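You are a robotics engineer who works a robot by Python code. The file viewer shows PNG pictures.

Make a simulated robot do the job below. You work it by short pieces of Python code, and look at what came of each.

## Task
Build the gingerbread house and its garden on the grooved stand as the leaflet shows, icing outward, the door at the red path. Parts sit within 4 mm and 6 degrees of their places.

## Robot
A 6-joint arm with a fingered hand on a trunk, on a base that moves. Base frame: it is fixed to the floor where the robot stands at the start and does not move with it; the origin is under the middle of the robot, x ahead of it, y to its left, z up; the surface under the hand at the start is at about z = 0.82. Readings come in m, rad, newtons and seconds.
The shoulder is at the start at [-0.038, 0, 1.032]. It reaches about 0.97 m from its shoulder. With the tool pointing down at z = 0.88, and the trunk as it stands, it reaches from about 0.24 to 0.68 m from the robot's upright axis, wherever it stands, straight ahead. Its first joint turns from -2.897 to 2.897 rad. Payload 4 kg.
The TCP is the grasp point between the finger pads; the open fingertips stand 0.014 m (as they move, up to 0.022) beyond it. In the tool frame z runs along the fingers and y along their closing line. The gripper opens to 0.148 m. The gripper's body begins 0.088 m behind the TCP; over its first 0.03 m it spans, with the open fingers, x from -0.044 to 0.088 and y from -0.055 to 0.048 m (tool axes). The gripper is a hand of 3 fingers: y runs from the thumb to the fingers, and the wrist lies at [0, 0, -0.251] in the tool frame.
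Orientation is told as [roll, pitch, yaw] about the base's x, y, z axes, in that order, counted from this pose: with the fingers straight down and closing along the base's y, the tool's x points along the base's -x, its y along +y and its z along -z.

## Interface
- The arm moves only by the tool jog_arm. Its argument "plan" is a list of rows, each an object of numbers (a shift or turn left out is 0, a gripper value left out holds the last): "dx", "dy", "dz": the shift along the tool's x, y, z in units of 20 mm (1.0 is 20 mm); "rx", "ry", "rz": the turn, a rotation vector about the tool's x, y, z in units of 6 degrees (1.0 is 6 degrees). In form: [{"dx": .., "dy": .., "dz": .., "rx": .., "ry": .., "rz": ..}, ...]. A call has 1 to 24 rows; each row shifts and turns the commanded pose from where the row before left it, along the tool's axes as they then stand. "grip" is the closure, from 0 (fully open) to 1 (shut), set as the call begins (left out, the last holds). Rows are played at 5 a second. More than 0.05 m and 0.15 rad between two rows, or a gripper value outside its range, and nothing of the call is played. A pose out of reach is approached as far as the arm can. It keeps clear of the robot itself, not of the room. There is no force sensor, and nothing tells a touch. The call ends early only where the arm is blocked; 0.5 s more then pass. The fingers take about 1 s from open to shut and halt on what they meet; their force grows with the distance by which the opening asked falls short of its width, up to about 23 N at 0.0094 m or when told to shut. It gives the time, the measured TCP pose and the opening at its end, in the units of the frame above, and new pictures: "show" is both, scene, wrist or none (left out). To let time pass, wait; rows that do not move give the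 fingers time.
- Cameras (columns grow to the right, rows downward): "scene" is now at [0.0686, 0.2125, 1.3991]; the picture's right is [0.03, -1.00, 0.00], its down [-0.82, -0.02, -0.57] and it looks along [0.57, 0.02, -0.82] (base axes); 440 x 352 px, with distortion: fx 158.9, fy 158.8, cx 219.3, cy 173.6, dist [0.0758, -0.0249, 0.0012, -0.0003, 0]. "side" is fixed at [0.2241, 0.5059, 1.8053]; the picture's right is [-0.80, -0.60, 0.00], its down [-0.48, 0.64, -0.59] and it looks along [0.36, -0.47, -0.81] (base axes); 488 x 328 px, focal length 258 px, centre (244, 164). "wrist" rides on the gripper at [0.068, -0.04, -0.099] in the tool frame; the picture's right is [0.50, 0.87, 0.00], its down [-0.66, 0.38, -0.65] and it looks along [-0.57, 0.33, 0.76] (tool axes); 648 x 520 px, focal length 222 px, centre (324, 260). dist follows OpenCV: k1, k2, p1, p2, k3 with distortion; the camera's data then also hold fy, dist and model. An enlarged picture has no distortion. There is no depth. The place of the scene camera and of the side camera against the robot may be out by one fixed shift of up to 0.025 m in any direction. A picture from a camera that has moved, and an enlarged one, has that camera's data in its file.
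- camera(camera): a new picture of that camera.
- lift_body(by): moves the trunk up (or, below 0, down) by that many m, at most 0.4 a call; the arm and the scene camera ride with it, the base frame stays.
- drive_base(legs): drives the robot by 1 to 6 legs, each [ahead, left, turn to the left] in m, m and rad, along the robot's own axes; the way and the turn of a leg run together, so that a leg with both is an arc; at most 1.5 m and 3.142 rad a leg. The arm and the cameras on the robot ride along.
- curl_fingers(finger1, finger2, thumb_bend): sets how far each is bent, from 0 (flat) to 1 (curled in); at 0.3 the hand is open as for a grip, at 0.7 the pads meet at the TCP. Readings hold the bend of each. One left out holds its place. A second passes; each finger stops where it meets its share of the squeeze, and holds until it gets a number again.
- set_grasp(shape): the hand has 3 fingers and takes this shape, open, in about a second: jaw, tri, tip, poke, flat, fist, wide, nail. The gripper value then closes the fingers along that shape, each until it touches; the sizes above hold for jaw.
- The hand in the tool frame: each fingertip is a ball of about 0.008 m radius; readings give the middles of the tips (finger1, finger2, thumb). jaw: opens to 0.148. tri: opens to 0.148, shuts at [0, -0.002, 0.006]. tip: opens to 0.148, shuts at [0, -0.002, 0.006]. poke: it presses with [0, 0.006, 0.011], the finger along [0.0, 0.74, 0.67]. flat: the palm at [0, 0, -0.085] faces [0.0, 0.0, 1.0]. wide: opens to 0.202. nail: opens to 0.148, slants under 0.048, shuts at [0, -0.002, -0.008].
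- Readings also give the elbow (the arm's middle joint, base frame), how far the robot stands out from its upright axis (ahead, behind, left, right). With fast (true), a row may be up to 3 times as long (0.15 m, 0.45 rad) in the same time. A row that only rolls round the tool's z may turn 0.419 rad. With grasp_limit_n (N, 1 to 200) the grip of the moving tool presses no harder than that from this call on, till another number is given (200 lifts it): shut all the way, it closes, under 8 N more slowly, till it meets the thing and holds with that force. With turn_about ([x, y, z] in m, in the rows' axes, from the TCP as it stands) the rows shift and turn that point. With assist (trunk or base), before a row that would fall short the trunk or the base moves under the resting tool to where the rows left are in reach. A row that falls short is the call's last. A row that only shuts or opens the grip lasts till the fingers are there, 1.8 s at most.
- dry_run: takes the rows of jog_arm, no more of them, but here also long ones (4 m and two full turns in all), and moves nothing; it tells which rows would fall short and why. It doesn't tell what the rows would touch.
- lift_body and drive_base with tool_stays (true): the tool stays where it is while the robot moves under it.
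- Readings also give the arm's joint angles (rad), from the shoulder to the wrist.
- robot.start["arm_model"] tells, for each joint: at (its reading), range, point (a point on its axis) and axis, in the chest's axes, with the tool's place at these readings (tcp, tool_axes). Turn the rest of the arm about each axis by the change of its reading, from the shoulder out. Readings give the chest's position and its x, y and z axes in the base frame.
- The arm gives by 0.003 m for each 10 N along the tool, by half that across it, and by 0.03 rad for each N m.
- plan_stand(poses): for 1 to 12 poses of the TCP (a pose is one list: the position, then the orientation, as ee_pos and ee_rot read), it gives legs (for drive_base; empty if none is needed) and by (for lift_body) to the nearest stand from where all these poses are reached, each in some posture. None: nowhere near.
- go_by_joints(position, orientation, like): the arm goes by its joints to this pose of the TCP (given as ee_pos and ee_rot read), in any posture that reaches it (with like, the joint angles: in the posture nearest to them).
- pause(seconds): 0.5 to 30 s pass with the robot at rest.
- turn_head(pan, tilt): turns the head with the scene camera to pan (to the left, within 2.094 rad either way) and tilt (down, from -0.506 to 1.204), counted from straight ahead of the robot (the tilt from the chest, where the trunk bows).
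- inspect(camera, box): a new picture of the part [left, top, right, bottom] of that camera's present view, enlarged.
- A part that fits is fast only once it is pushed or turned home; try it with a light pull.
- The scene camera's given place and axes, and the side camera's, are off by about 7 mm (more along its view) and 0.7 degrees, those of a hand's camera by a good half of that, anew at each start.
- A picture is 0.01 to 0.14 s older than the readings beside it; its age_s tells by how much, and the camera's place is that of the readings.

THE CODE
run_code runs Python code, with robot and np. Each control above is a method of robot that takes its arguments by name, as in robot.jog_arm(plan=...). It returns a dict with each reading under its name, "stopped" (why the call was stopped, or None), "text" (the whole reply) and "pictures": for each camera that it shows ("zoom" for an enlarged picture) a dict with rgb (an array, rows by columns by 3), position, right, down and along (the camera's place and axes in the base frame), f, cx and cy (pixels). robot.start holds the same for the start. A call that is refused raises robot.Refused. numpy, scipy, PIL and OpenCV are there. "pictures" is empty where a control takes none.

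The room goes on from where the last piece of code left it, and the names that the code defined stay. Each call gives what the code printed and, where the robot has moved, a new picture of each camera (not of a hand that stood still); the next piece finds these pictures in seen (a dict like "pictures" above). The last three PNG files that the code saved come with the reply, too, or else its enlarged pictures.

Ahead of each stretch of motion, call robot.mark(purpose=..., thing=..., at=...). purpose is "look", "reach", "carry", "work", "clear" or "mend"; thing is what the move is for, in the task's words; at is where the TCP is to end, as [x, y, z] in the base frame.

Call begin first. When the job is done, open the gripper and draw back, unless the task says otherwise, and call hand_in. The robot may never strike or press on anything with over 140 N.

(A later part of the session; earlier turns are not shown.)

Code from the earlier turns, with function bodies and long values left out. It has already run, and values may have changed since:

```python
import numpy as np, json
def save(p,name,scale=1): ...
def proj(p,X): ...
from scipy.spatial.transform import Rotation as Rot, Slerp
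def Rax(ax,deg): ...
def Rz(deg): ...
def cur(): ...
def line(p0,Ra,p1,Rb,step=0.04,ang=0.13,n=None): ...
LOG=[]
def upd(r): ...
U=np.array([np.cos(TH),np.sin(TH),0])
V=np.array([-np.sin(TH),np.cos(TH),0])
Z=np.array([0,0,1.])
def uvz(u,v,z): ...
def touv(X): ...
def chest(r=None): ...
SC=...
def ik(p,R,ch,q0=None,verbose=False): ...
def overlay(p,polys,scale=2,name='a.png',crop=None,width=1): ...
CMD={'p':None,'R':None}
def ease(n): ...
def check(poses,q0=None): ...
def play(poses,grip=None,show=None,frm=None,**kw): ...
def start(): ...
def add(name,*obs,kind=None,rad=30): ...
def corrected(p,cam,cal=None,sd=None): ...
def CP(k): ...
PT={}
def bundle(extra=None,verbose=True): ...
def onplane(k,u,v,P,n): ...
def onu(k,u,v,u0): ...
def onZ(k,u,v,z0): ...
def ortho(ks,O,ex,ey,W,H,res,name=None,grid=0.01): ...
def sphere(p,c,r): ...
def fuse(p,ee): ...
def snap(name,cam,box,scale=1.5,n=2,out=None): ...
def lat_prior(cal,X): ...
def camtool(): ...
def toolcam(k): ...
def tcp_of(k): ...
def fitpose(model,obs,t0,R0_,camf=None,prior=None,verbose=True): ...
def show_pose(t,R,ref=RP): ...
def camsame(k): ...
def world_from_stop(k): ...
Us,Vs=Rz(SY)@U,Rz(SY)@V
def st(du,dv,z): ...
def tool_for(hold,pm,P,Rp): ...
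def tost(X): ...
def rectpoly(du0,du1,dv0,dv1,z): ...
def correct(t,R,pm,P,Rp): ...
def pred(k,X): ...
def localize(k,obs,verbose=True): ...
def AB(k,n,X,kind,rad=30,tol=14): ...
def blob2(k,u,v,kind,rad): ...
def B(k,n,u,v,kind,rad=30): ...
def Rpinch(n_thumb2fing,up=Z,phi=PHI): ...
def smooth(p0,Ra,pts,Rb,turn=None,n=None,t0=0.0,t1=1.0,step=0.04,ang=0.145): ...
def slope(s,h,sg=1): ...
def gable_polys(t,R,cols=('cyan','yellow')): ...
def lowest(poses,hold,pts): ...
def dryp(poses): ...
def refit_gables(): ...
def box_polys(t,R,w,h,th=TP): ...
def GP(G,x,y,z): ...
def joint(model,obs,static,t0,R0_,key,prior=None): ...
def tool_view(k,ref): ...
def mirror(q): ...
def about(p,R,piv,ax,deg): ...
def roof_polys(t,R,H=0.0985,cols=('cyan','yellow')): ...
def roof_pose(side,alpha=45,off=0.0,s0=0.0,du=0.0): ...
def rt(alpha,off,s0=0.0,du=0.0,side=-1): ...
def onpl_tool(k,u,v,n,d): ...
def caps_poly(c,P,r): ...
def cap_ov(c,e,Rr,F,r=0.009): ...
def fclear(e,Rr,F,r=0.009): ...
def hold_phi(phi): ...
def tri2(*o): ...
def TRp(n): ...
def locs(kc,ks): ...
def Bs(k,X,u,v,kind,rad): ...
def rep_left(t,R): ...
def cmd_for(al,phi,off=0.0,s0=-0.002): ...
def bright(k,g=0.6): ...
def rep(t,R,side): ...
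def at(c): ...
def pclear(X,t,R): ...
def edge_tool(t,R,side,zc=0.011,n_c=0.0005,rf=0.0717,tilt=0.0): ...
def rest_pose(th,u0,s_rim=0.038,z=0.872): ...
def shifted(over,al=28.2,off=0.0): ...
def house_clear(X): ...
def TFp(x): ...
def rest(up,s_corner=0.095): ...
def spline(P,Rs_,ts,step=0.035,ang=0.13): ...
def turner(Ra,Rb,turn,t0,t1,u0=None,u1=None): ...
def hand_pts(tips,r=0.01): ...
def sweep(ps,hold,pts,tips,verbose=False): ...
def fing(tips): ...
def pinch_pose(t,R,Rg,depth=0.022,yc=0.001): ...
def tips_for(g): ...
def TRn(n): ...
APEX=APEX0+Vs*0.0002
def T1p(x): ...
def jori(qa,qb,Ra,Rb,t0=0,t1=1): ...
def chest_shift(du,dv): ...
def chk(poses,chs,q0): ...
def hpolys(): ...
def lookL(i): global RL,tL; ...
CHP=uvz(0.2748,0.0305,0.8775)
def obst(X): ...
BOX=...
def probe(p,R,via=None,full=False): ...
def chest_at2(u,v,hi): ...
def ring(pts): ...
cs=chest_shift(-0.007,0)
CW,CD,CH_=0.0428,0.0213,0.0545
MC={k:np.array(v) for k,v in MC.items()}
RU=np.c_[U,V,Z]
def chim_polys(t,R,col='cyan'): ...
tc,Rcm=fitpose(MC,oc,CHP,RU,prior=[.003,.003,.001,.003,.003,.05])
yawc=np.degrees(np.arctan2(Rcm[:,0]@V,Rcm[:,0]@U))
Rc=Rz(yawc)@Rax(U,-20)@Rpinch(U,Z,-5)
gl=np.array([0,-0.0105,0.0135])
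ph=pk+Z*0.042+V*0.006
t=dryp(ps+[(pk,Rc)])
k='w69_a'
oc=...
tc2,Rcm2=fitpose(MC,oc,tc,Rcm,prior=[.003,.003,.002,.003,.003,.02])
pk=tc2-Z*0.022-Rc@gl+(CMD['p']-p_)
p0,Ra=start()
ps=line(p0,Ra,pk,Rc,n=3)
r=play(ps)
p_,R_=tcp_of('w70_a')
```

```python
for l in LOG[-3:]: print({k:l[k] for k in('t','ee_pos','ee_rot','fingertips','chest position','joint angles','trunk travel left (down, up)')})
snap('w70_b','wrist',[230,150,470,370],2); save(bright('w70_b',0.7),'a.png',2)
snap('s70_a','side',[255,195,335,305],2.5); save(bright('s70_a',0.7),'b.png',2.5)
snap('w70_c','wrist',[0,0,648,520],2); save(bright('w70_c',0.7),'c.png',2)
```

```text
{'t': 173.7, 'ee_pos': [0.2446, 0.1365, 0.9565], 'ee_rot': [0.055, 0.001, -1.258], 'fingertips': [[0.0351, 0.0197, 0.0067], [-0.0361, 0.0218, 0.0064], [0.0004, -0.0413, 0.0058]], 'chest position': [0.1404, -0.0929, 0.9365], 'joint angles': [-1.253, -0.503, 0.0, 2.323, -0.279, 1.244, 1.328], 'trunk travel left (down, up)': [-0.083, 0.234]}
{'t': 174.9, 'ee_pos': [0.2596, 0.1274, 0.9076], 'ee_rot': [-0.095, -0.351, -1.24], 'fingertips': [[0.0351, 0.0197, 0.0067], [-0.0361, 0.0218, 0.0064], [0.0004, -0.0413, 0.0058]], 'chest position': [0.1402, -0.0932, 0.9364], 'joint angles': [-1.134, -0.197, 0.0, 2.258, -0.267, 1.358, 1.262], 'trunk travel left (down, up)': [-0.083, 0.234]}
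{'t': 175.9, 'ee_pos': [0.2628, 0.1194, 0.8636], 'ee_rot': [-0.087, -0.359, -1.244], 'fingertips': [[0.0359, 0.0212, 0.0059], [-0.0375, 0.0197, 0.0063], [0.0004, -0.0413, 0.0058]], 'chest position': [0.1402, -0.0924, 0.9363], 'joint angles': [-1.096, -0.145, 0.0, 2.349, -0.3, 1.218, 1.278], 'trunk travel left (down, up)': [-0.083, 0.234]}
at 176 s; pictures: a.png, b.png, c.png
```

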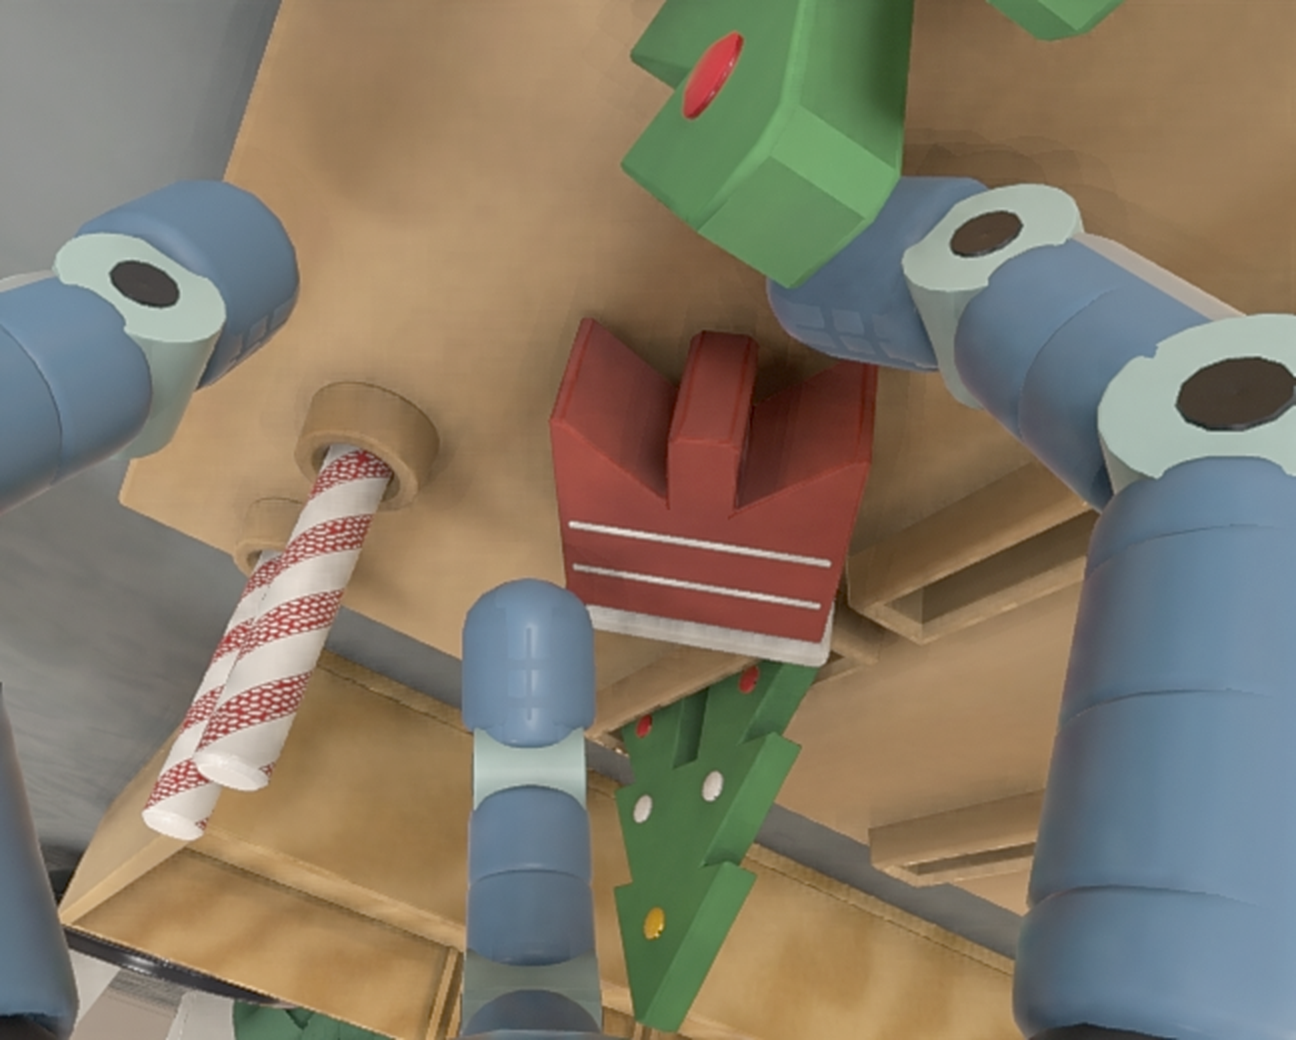

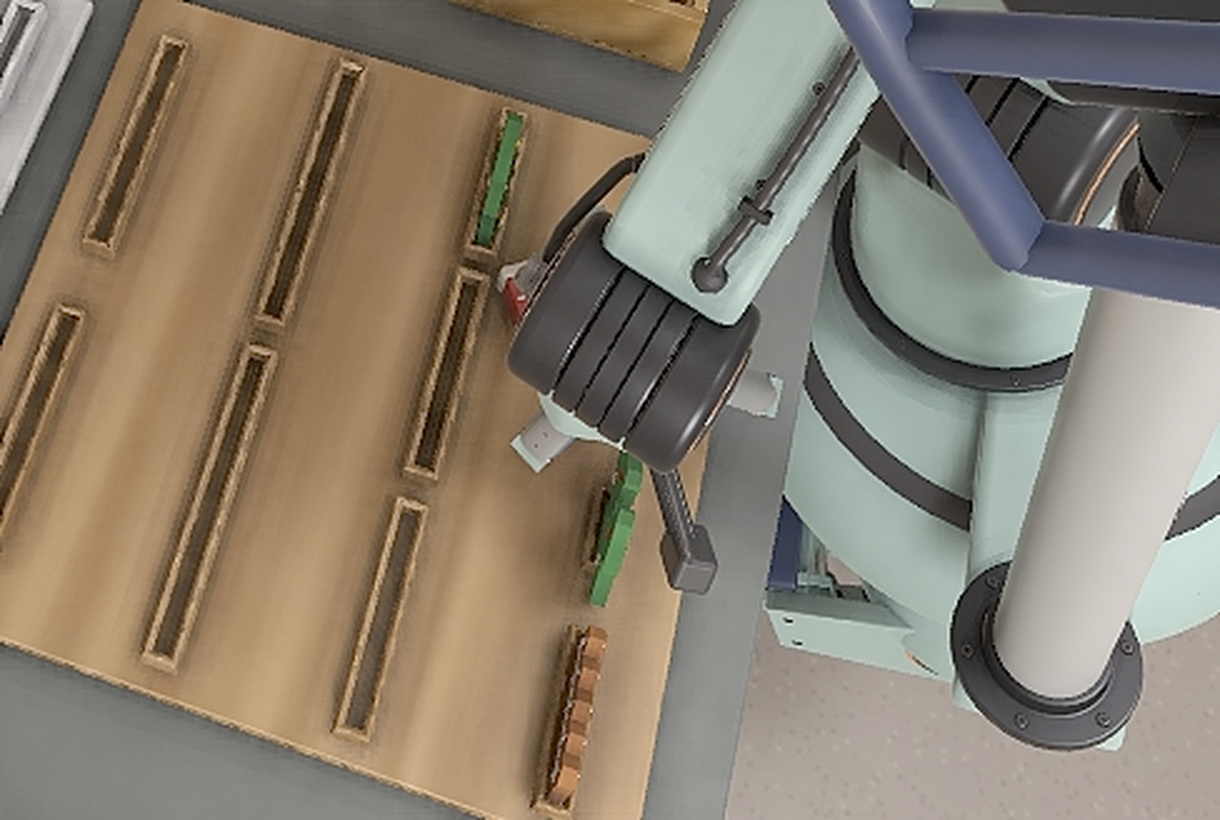

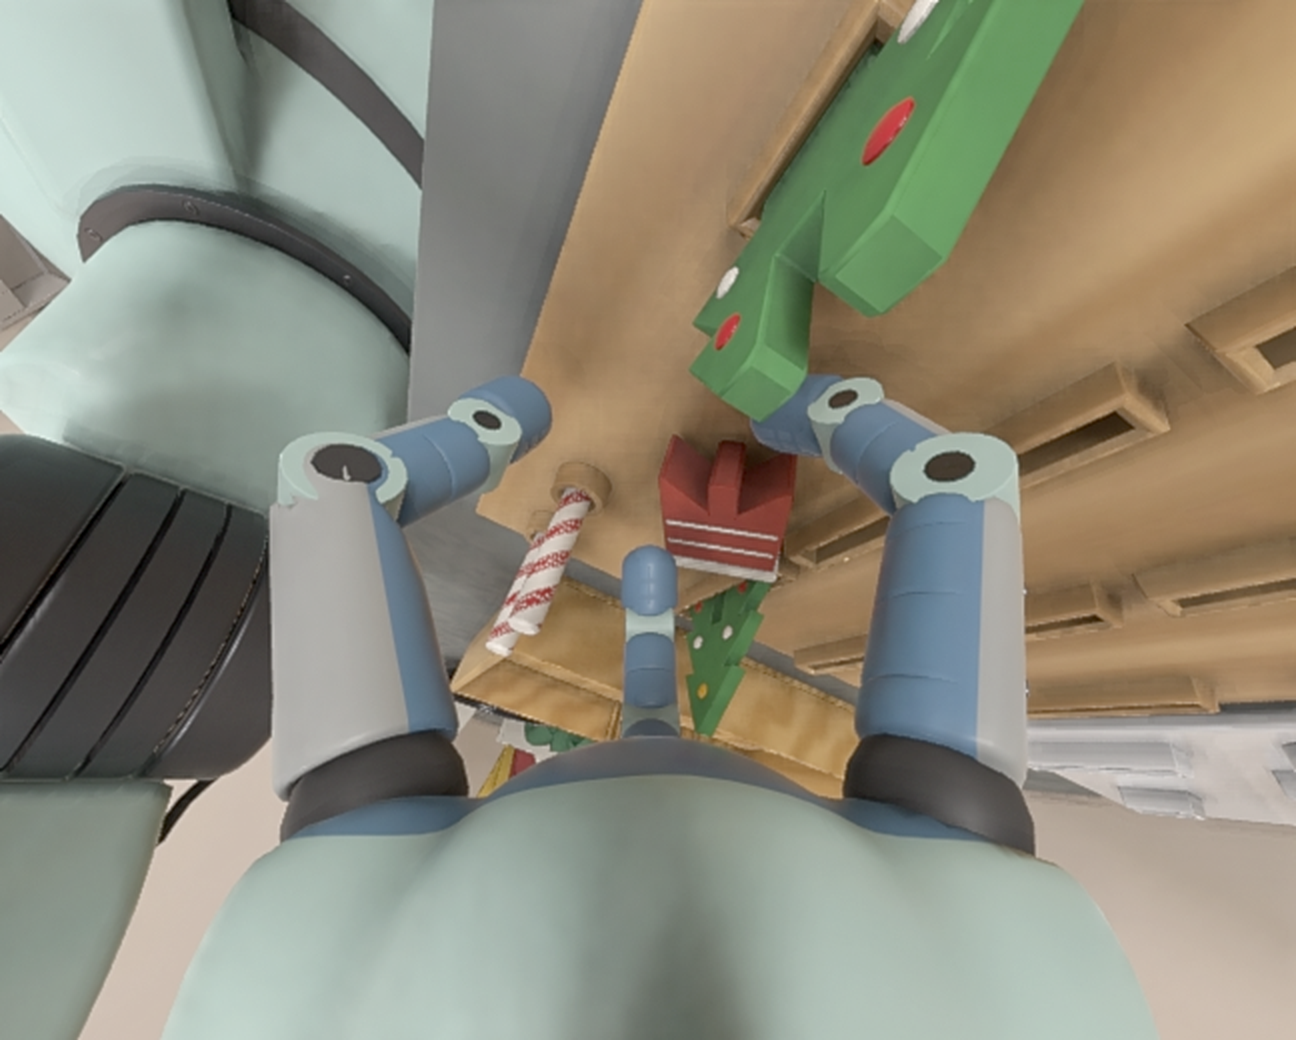

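```python
def pr(kk,X): return ((proj(CP(kk),X)[0]+.5)*SC[kk]-.5).round(1)
for k in ('w68_a','w69_a','w70_b'):
    print(k,'caneL',pr(k,PT['caneL_top']),'caneR',pr(k,PT['caneR_top']))
print('caneL',[ (touv(x[0]),x[1]) for x in [tri2(('w68_a',494,626),('w69_a',513,637)),tri2(('w68_a',494,626),('w70_b',232,772)),tri2(('w69_a',513,637),('w70_b',232,772))]])
print('tree red',[ (touv(x[0]),x[1]) for x in [tri2(('w68_a',681,222),('w69_a',782,201)),tri2(('w68_a',681,222),('w70_b',712,76)),tri2(('w69_a',782,201),('w70_b',712,76))]])
k='w70_b'; ZK=0.8215
for n,a,z in [('legL_top',(553,423),ZK+CD),('legR_top',(868,463),ZK+CD),('legL_bot',(588,319),ZK),('legR_bot',(875,365),ZK),('l2L',(569,524),ZK+CD),('l2R',(830,564),ZK+CD),('l1L',(572,567),ZK+CD),('l1R',(820,606),ZK+CD),('bodyTR',(822,641),ZK+CD),('tenTL',(670,443),ZK+CD),('tenTR',(738,447),ZK+CD)]:
    print(n,touv(onplane(k,*a,Z*z,Z)))
p_,R_=tcp_of(k)
def hand_polys(p,R,tips):
    P=[]
    for f in fing(tips):
        c=f[0]+np.array([0,0,0.0075]); P.append(([p+R@x for x in [c]+f],'lime'))
        for a,b in(((1,0,0),(0,1,0)),((1,0,0),(0,0,1)),((0,1,0),(0,0,1))):
            P.append(([p+R@(c+0.0095*(np.cos(t)*np.array(a)+np.sin(t)*np.array(b))) for t in np.linspace(0,6.283,25)],'red'))
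    return P
print([touv(p_+R_@(f[0]+np.array([0,0,0.0075]))) for f in fing(tips_for(0.55))])
overlay(bright(k,0.7),hand_polys(p_,R_,tips_for(0.55)),2,'a.png')
```

```text
w68_a caneL [491.8 627.3] caneR [442.  715.6]
w69_a caneL [514.5 635.8] caneR [470.9 690.8]
w70_b caneL [233.2 772.4] caneR [174.6 825.7]
caneL [(array([ 0.2745, -0.0267,  0.8952]), array([0.0003, 0.0003])), (array([ 0.2749, -0.0284,  0.8935]), array([0.0003, 0.0003])), (array([ 0.275 , -0.0318,  0.8925]), array([0., 0.]))]
tree red [(array([0.2688, 0.0979, 0.8817]), array([0.0003, 0.0003])), (array([0.2694, 0.097 , 0.8768]), array([0.0006, 0.0006])), (array([0.2703, 0.0932, 0.8705]), array([0.0001, 0.0001]))]
legL_top [0.2916 0.0185 0.8428]
legR_top [0.3281 0.043  0.8428]
legL_bot [0.292  0.0189 0.8215]
legR_bot [0.33   0.0403 0.8215]
l2L [ 0.3063 -0.0025  0.8428]
l2R [0.3412 0.0205 0.8428]
l1L [ 0.3134 -0.0139  0.8428]
l1R [0.3485 0.0098 0.8428]
bodyTR [0.3564 0.0011 0.8428]
tenTL [0.3064 0.027  0.8428]
tenTR [0.3137 0.0332 0.8428]
[array([0.3073, 0.063 , 0.8357]), array([ 0.3082, -0.0081,  0.8622]), array([0.2423, 0.0286, 0.8543])]
at 176 s; pictures: a.png
```

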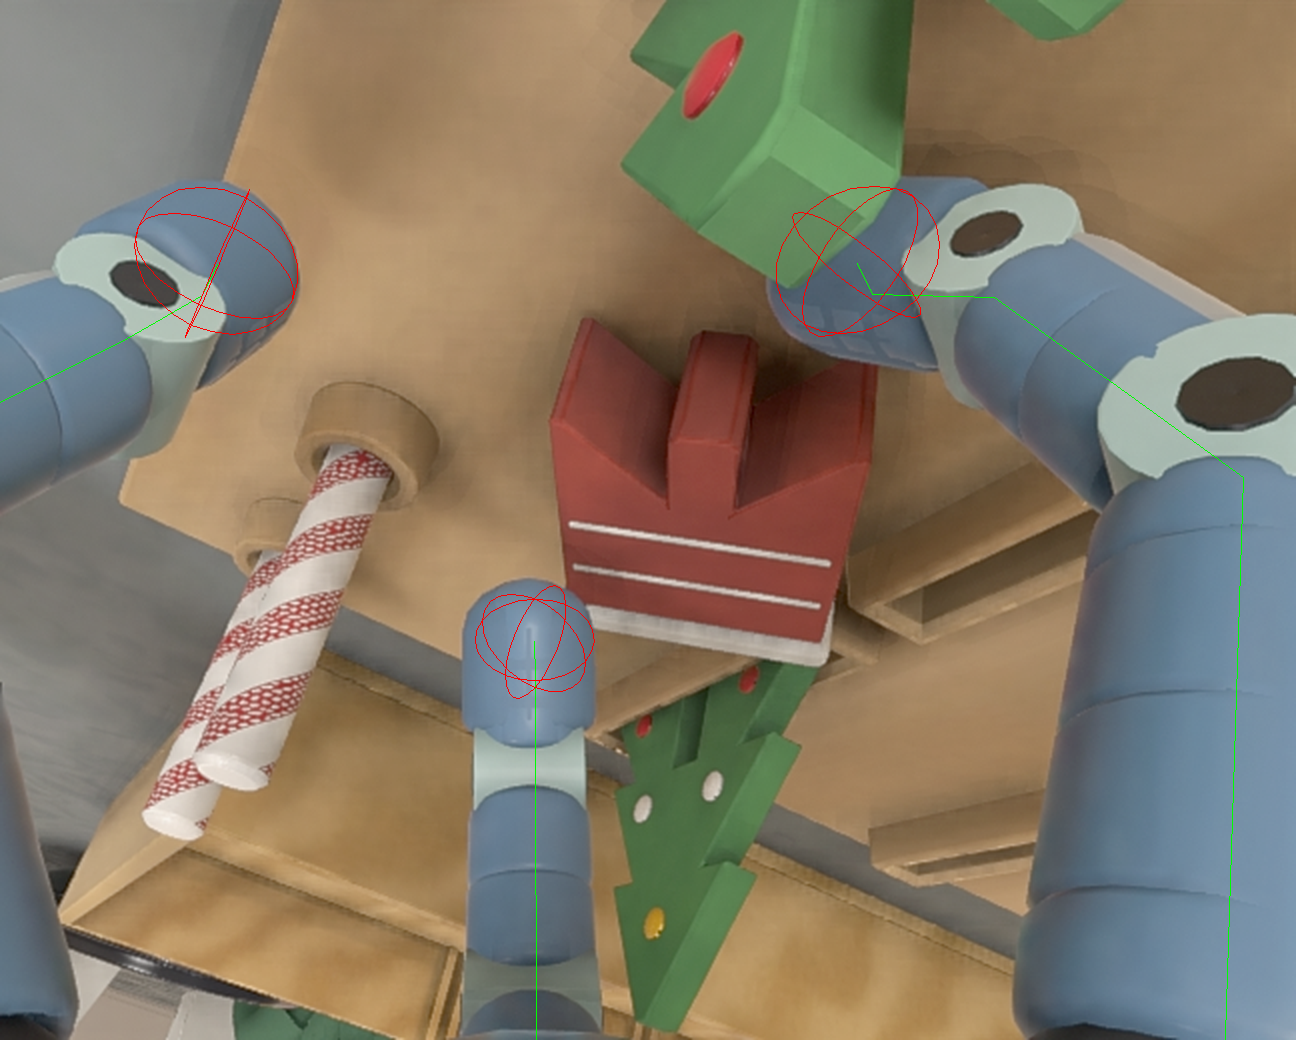

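```python
for s_,nm in((-1,'F'),(1,'B')):
    for y,sd in((0.0203,'L'),(-0.0203,'R')):
        MC['l1'+nm+sd]=np.array([s_*(CD/2+0.0003),y,-0.0197]); MC['l2'+nm+sd]=np.array([s_*(CD/2+0.0003),y,-0.0318])
ax_=uvz(0.56,-0.83,0); ax_/=np.linalg.norm(ax_); Rl=np.c_[-Z,np.cross(ax_,-Z),ax_]; print(touv(Rl[:,1]))
tl=uvz(0.34,-0.014,0.8325); k='w70_b'
ol=[(k,'l2FR',569,524),(k,'l2FL',830,564),(k,'l1FR',572,567),(k,'l1FL',820,606),(k,(-CD/2,-CW/2,-CH_+0.001),553,423),(k,(-CD/2,CW/2,-CH_+0.001),868,463),(k,(CD/2,-CW/2,-CH_+0.001),586,319),(k,(-CD/2,CW/2,-0.006),822,641),(k,(-CD/2,-0.0052,-CH_+0.0155),668,505),(k,(-CD/2,0.0052,-CH_+0.0155),733,513)]
tl,Rl=fitpose(MC,ol,tl,Rl,prior=[.01,.01,.001,.03,.03,.3]); print(touv(tl),touv(Rl.T).round(3))
overlay(bright(k,0.7),chim_polys(tl,Rl),2,'a.png')
BOX['sock']=((0.275,-0.029,0.827),(0.010,0.010,0.007))
def grasp_ly(lam,g,sgn,yaw=0,h=0.0145):
    a=Rl[:,2]*np.array([1,1,0]); a/=np.linalg.norm(a); a=Rz(yaw)@a; l=np.radians(lam)
    z=-Z*np.cos(l)-a*np.sin(l); x=sgn*(a*np.cos(l)-Z*np.sin(l)); R=np.c_[x,np.cross(z,x),z]
    G=tl-Rl[:,2]*g; G[2]=ZK+h
    return G-R@np.array([0,-0.0225,0.0135]),R
RST=np.c_[Us,Vs,Z]; TOPC=APEX+Z*0.0446
for sgn in (-1,1):
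  for lam in (10,15,20):
    p,R=grasp_ly(lam,0.021,sgn); q,e=ik(p,R,chest(),[-0.6,-0.3,0,2.3,0,1.0,0.1 if sgn<0 else 3.0])
    H=(R.T@(tl-p),R.T@Rl); Rp=Rz(180)@RST if (Rl[:,0]@R[:,2])<0 else RST
    p2,R2=tool_for(H,(0,0,0),TOPC,Rp)
    out=[ik(p2,R2,chest(),[-0.5,0.1,0,1.8,a,b,c]) for a,b,c in((-1.2,0.5,sgn*1.57+1.2),(1.9,-0.5,sgn*1.57-1.9))]
    print(sgn,lam,q.round(2),round(e,4),touv(p2).round(3),touv(R2[:,2]).round(2),[(o[0].round(2).tolist(),round(o[1],4)) for o in out])
```

```text
[0.829  0.5593 0.    ]
res [2.1, 3.0, 1.8, 2.0, 0.9, 1.4, 1.8, 3.3, 1.5, 1.4]
sd [0.61 0.69 0.71 0.75 0.7  0.52]
[ 0.3383 -0.0122  0.8366] [[ 0.018 -0.035 -0.999]
 [ 0.835  0.55  -0.005]
 [ 0.55  -0.834  0.039]]
-1 10 [-0.53 -0.34  0.    2.47  0.08  0.83 -0.13] 0.0 [0.748 0.122 0.985] [ 0.98 -0.01 -0.21] [([-0.66, 0.22, 0.0, 1.97, -2.22, 0.88, 0.86], 0.0), ([-0.66, 0.22, 0.0, 1.97, 0.93, -0.88, -2.28], 0.0)]
-1 15 [-0.43 -0.33  0.    2.47  0.22  0.86 -0.32] 0.0 [0.748 0.122 0.986] [ 0.95 -0.01 -0.3 ] [([-0.66, 0.19, 0.0, 1.93, -2.09, 0.78, 0.74], 0.0), ([-0.66, 0.19, 0.0, 1.93, 1.06, -0.78, -2.41], 0.0)]
-1 20 [-0.33 -0.31  0.    2.46  0.34  0.89 -0.5 ] 0.0 [0.749 0.122 0.987] [ 0.93 -0.01 -0.38] [([-0.65, 0.17, 0.0, 1.88, -1.92, 0.7, 0.57], 0.0), ([-0.65, 0.17, 0.0, 1.88, 1.22, -0.7, -2.57], 0.0)]
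1 10 [-0.51 -0.46  0.    2.57  0.08  0.87  3.  ] 0.0038 [0.747 0.077 0.985] [ 0.98 -0.01 -0.21] [([-0.57, 0.16, 0.0, 2.05, -2.32, 0.84, 4.09], 0.0), ([-0.57, 0.16, 0.0, 2.05, 0.82, -0.84, 0.95], 0.0)]
1 15 [-0.39 -0.45  0.    2.57  0.22  0.89  2.79] 0.003 [0.748 0.077 0.986] [ 0.95 -0.01 -0.3 ] [([-0.57, 0.13, 0.0, 2.02, -2.19, 0.73, 3.96], 0.0), ([-0.57, 0.13, 0.0, 2.02, 0.95, -0.73, 0.82], 0.0)]
1 20 [-0.27 -0.42  0.    2.57  0.34  0.93  2.59] 0.0018 [0.748 0.077 0.987] [ 0.93 -0.01 -0.38] [([-0.57, 0.11, 0.0, 1.97, -2.03, 0.63, 3.79], 0.0), ([-0.57, 0.11, 0.0, 1.97, 1.12, -0.64, 0.65], 0.0)]
at 176 s; pictures: a.png
```

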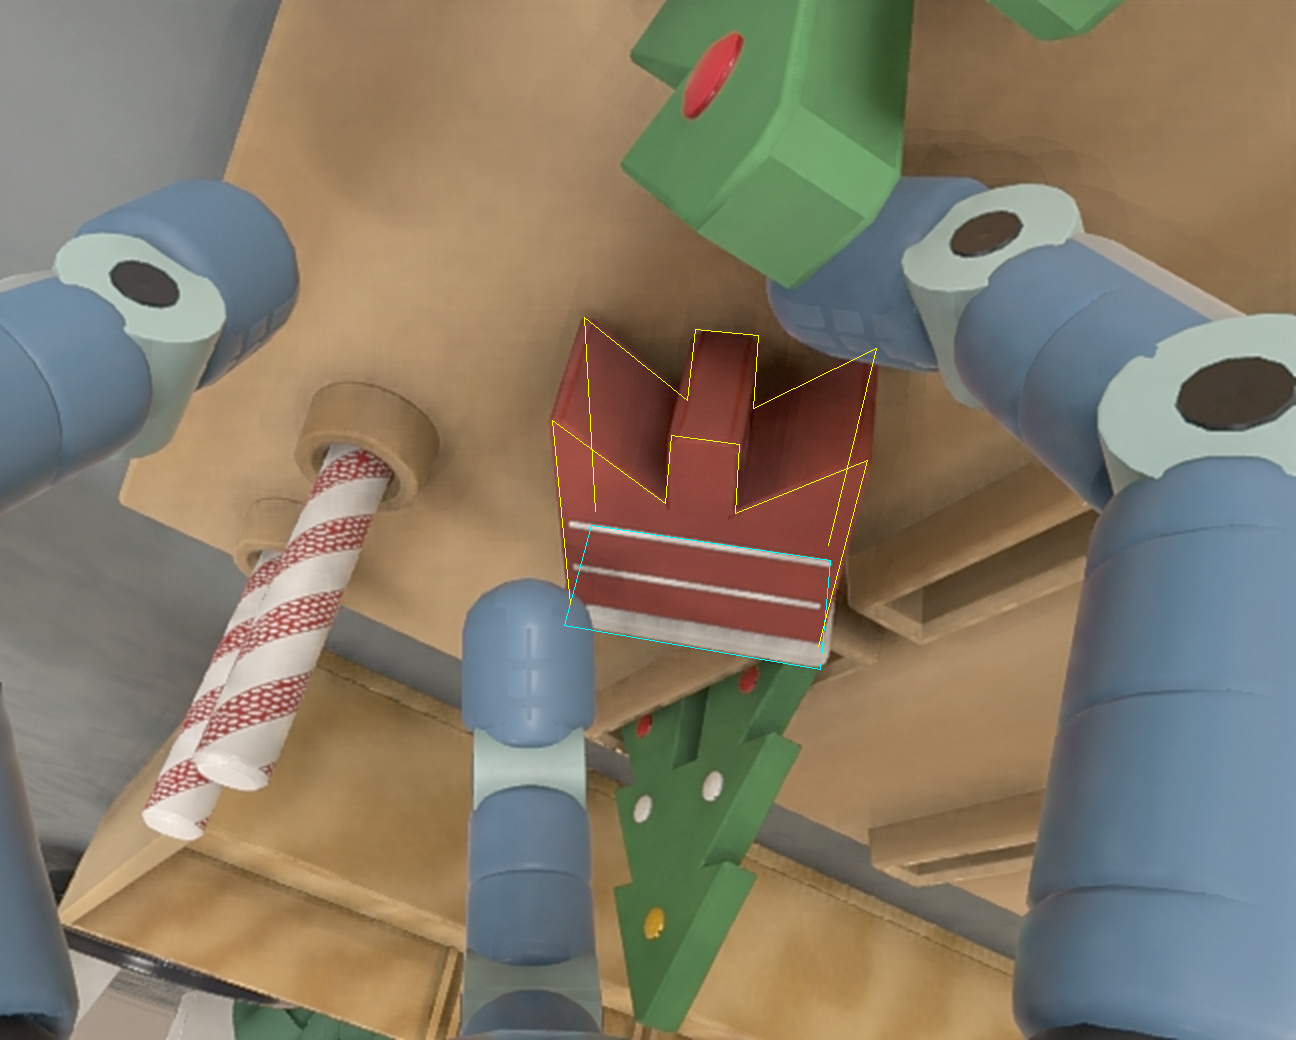

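```python
ZK=0.8235
BOX['rim3']=((0.369,0.0,0.828),(0.011,0.25,0.006)); BOX['rim1']=((0.275,0.17,0.828),(0.010,0.078,0.006))
def obst2(X):
    o=obst(X); o['low']=(touv(np.atleast_2d(X))[:,2]-ZK).min(); return o
def sweep2(ps,tips,hold=None,pts=None,skip=()):
    Hp=hand_pts(tips,0.0115); L=np.array([hold[0]+hold[1]@np.array(x) for x in pts]) if hold is not None else None; out={}
    for p,Rr in ps:
        for X in ([Hp] if L is None else [Hp,L]):
            o=obst2(p+X@Rr.T)
            for k in o: out[k]=min(out.get(k,9),o[k])
    return {k:round(v*1000,1) for k,v in out.items() if v<0.05 and k not in skip}
p0,Ra=start(); Rv=Rpinch(U,Z,0)
Cc=tl-Rl[:,2]*0.024; Cc[2]=0.846; pP=Cc+Z*0.0235
pa=p0+Z*0.024+U*0.004; Rm=Rot.from_rotvec(Rot.from_matrix(Rv@Ra.T).as_rotvec()*0.35).as_matrix()@Ra
s1=[(p0+Z*0.007,Ra),(p0+Z*0.016,Rot.from_rotvec(Rot.from_matrix(Rv@Ra.T).as_rotvec()*0.12).as_matrix()@Ra),(pa,Rm)]
s2_=smooth(pa,Rm,[pa+Z*0.008+U*0.015,pP+Z*0.022,pP+Z*0.006],Rv,t0=0,t1=0.7,n=7)
print(check(s1+s2_),sweep2(s1,tips_for(0.55)),sweep2(s2_[:3],tips_for(0.65)),sweep2(s2_[3:],tips_for(0.93))); t=dryp(s1+s2_); print(t)
if 'every' in t:
    robot.mark(purpose='mend',thing='chimney',at=(pP+Z*0.006).tolist())
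    r=play(s1)
    r=play(s2_,grip=0.93); print(r['fingertips'])
    snap('w71_a','wrist',[200,100,480,380],2)
    overlay(bright('w71_a',0.7),chim_polys(tl,Rl)+hand_polys(*tcp_of('w71_a'),tips_for(0.93)),2,'a.png')
    snap('s71_a','side',[255,195,335,305],2.5); save(bright('s71_a',0.7),'b.png',2.5)
```

```text
{'err': 0.0, 'qmin': array([-1.09, -0.46,  0.  ,  2.34, -0.29,  0.96,  0.87]), 'qmax': array([-0.78, -0.17,  0.  ,  2.48, -0.19,  1.24,  1.27]), 'qend': array([-0.78, -0.45,  0.  ,  2.48, -0.19,  0.96,  0.87])} {'low': 10.6, 'caneL': 22.0, 'tree1': 21.1, 'tree2': 36.7, 'sock': 34.9, 'rim3': 39.5, 'rim1': 30.1} {'low': 36.9, 'caneL': 30.4, 'tree1': 29.0, 'tree2': 23.0, 'sock': 49.9, 'rim3': 44.2} {'low': 27.5, 'caneL': 25.1, 'tree1': 48.5, 'tree2': 12.3, 'sock': 40.1, 'rim3': 30.3}
every row is in reach

t 177.1 uvz [0.2915 0.0329 0.8887] err mm [ 0.3  1.3 -0.1] deg [-0.17  0.02  0.13] w 0.0667 q [-1.072, -0.281, 0.0, 2.36, -0.276, 1.203, 1.213] stopped None
{"joints allow a turn about the tool's z of": [1.745, -4.189]}
t 179.0 uvz [0.325  0.0072 0.8755] err mm [-0.1 -0.6  0. ] deg [-0.17  0.11 -0.19] w 0.0104 q [-0.78, -0.438, 0.0, 2.477, -0.194, 0.953, 0.878] stopped None
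{"joints allow a turn about the tool's z of": [2.094, -3.84]}
[[0.0112, 0.0073, 0.0061], [-0.0116, 0.0067, 0.0056], [0.0, -0.0129, 0.0059]]
at 179 s; pictures: scene, wrist, side, a.png, b.png
```

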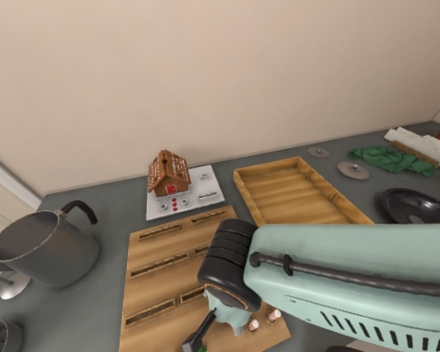

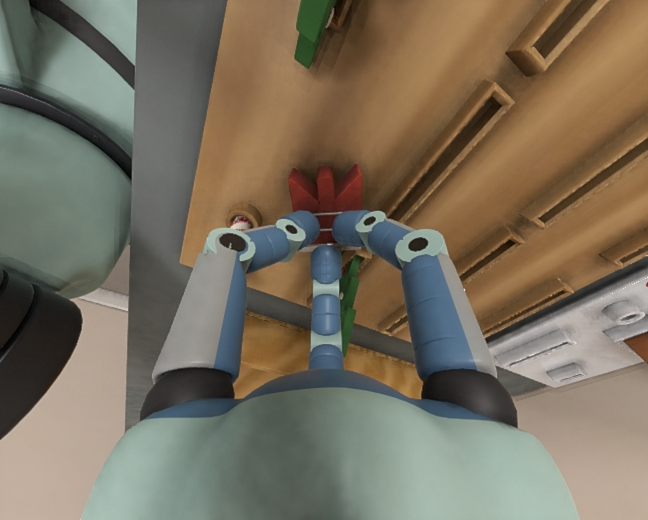

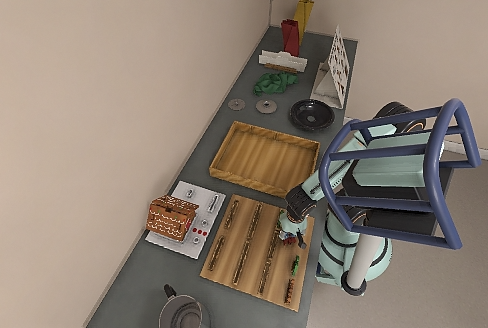

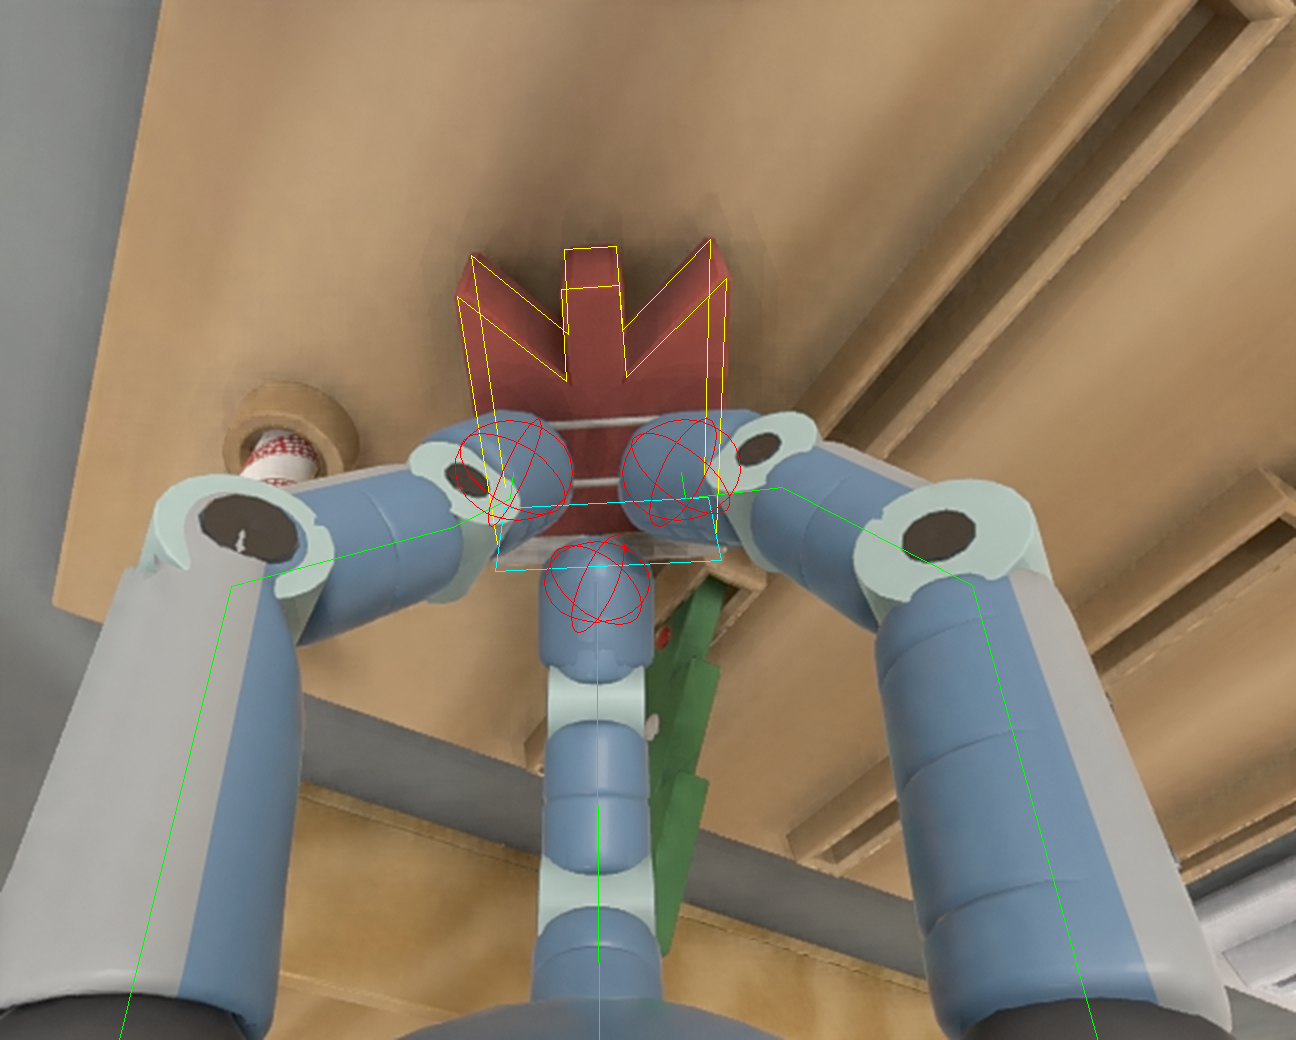

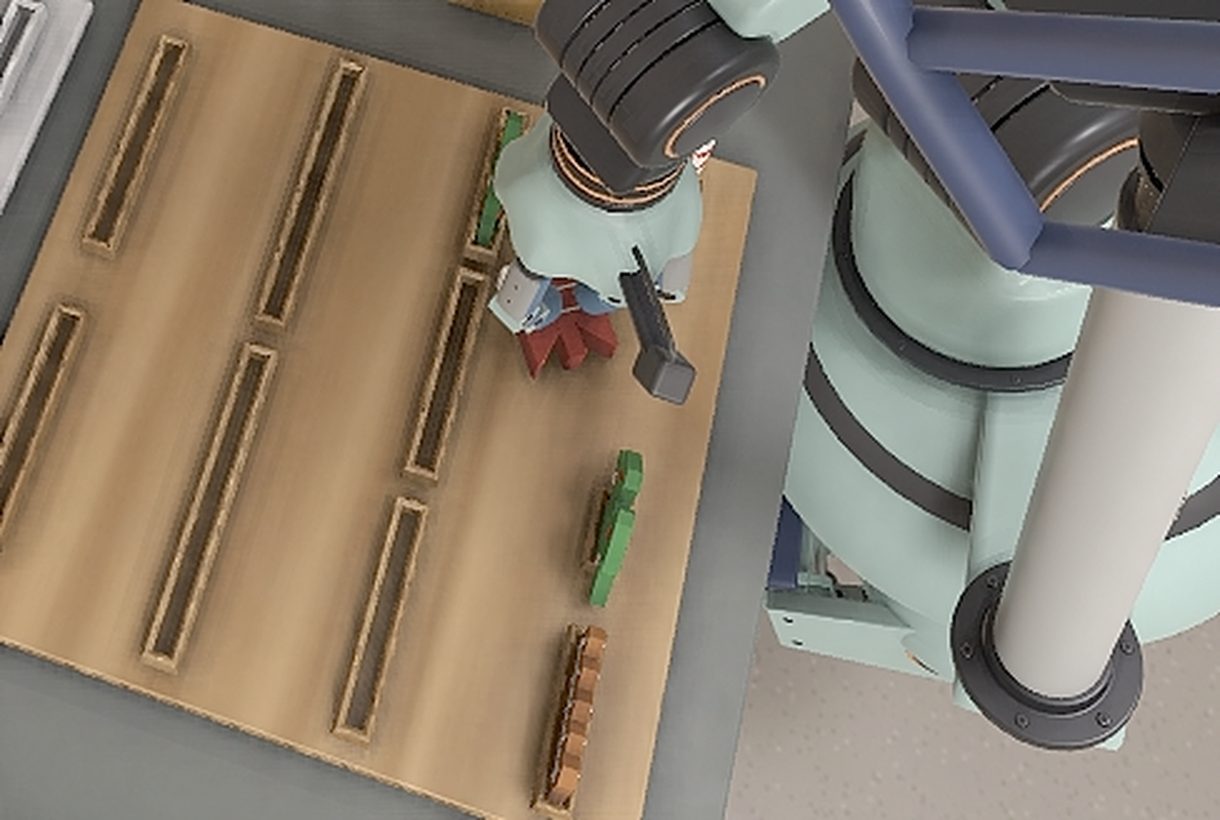

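```python
k='w71_a'
ol2=ol+[(k,(-CD/2,-CW/2,-CH_+0.001),457,293),(k,(-CD/2,CW/2,-CH_+0.001),731,277),(k,(CD/2,-CW/2,-CH_+0.001),473,253),(k,(CD/2,CW/2,-CH_+0.001),711,237),(k,(-CD/2,-0.0052,-CH_+0.0155),566,381),(k,(-CD/2,0.0052,-CH_+0.0155),627,377)]
tl,Rl=fitpose(MC,ol2,tl,Rl,prior=[.01,.01,.002,.03,.03,.3]); print(touv(tl),touv(Rl.T).round(3), 'face z',(tl+Rl@np.array([-CD/2,0,-0.024]))[2])
p0,Ra=start(); p1=p0.copy(); p1[2]=0.8680
robot.mark(purpose='mend',thing='chimney',at=p1.tolist())
r=play(line(p0,Ra,p1,Ra,n=3)); print(r['fingertips'])
snap('w72_a','wrist',[200,100,480,380],2)
overlay(bright('w72_a',0.7),chim_polys(tl,Rl),2,'a.png')
```

```text
res [2.1, 3.4, 1.5, 2.2, 0.7, 1.4, 1.1, 3.7, 1.5, 1.8, 1.2, 1.5, 1.0, 1.2, 2.6, 2.5]
sd [0.27 0.3  0.47 0.54 0.5  0.39]
[ 0.3376 -0.0108  0.8377] [[ 0.018 -0.035 -0.999]
 [ 0.836  0.549 -0.004]
 [ 0.549 -0.835  0.039]] face z 0.8473804180883749
t 180.0 uvz [0.325  0.0083 0.8689] err mm [-0.1  0.4  0.9] deg [-0.17  0.   -0.19] w 0.0104 q [-0.777, -0.428, 0.0, 2.491, -0.197, 0.927, 0.881] stopped None
{"joints allow a turn about the tool's z of": [2.094, -3.84]}
[[0.0112, 0.0073, 0.0061], [-0.0116, 0.0067, 0.0056], [0.0, -0.0129, 0.0059]]
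at 180 s; pictures: scene, wrist, side, a.png
```

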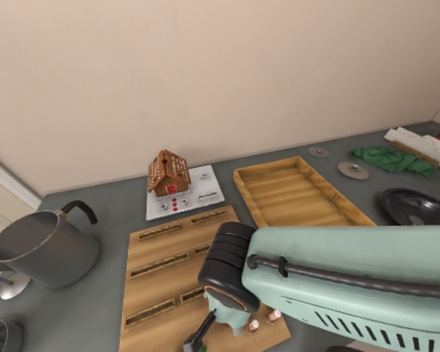

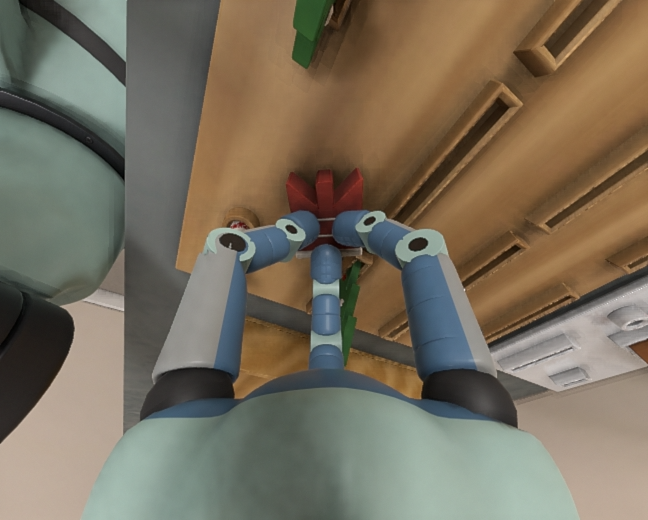

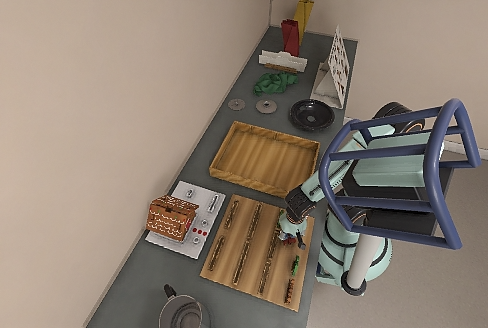

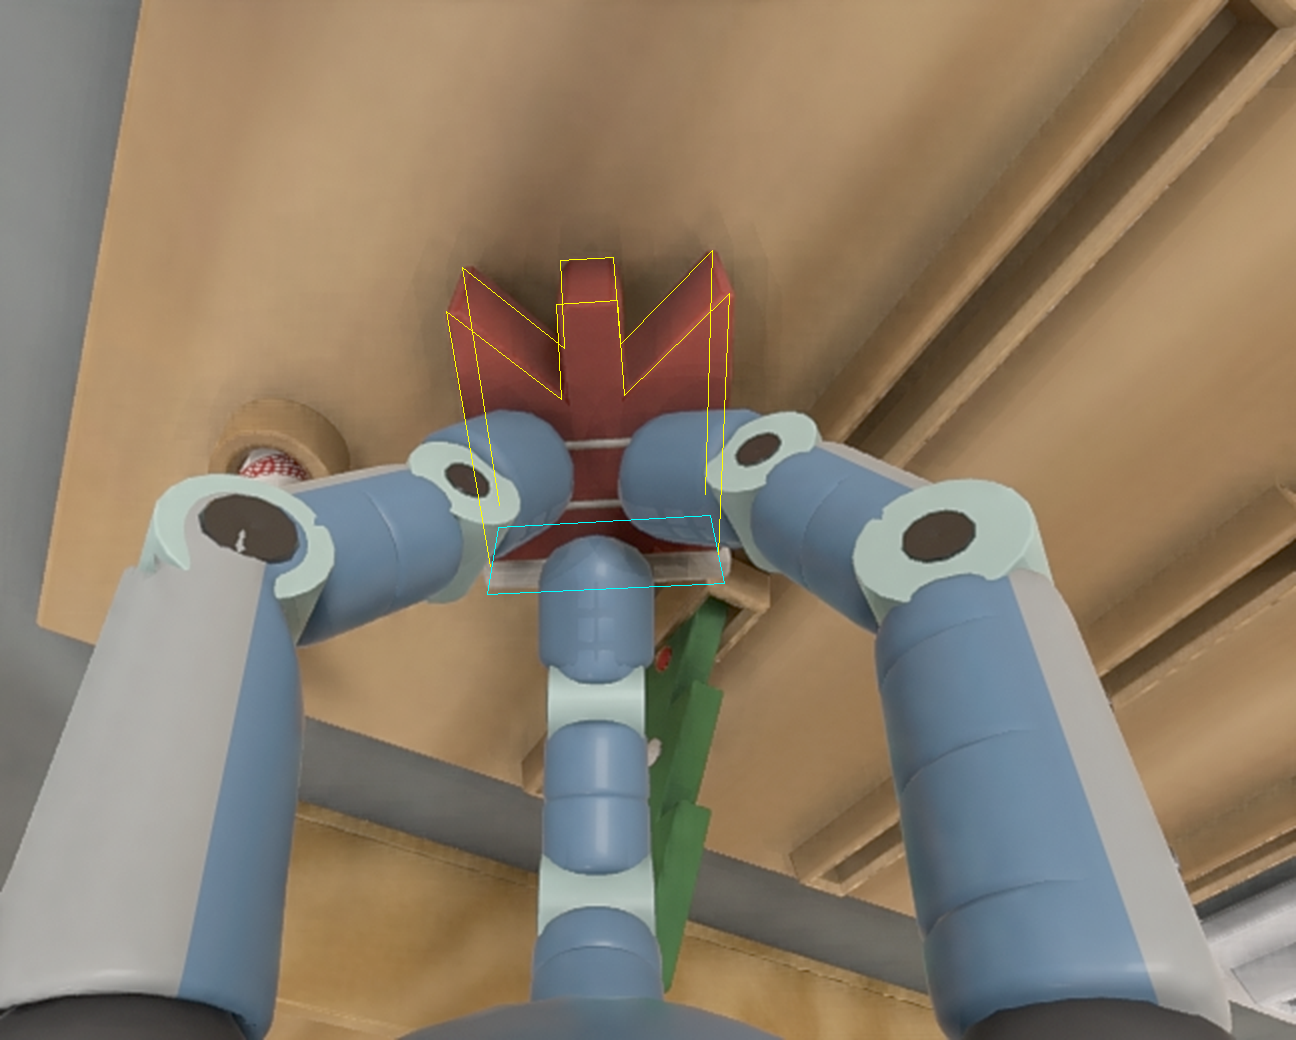

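```python
p0,Ra=start(); p1=p0-Z*0.002
ps=[(p1,Ra),(p1+uvz(-0.003,0.003,0),Rz(2)@Ra),(p1+uvz(-0.006,0.008,0),Rz(7)@Ra)]
robot.mark(purpose='mend',thing='chimney',at=ps[-1][0].tolist())
r=play(ps); print(r['fingertips'])
snap('w73_a','wrist',[200,100,480,380],2)
overlay(bright('w73_a',0.7),chim_polys(tl,Rl),2,'a.png')
```

```text
t 181.0 uvz [0.32   0.0165 0.8677] err mm [0.9 0.7 1.7] deg [-0.15 -0.19  0.2 ] w 0.0109 q [-0.827, -0.419, 0.0, 2.491, -0.215, 0.927, 0.812] stopped None
{"joints allow a turn about the tool's z of": [2.094, -3.84]}
[[0.0112, 0.0073, 0.0061], [-0.0112, 0.0062, 0.0056], [0.0, -0.0129, 0.0059]]
at 181 s; pictures: scene, wrist, side, a.png
```

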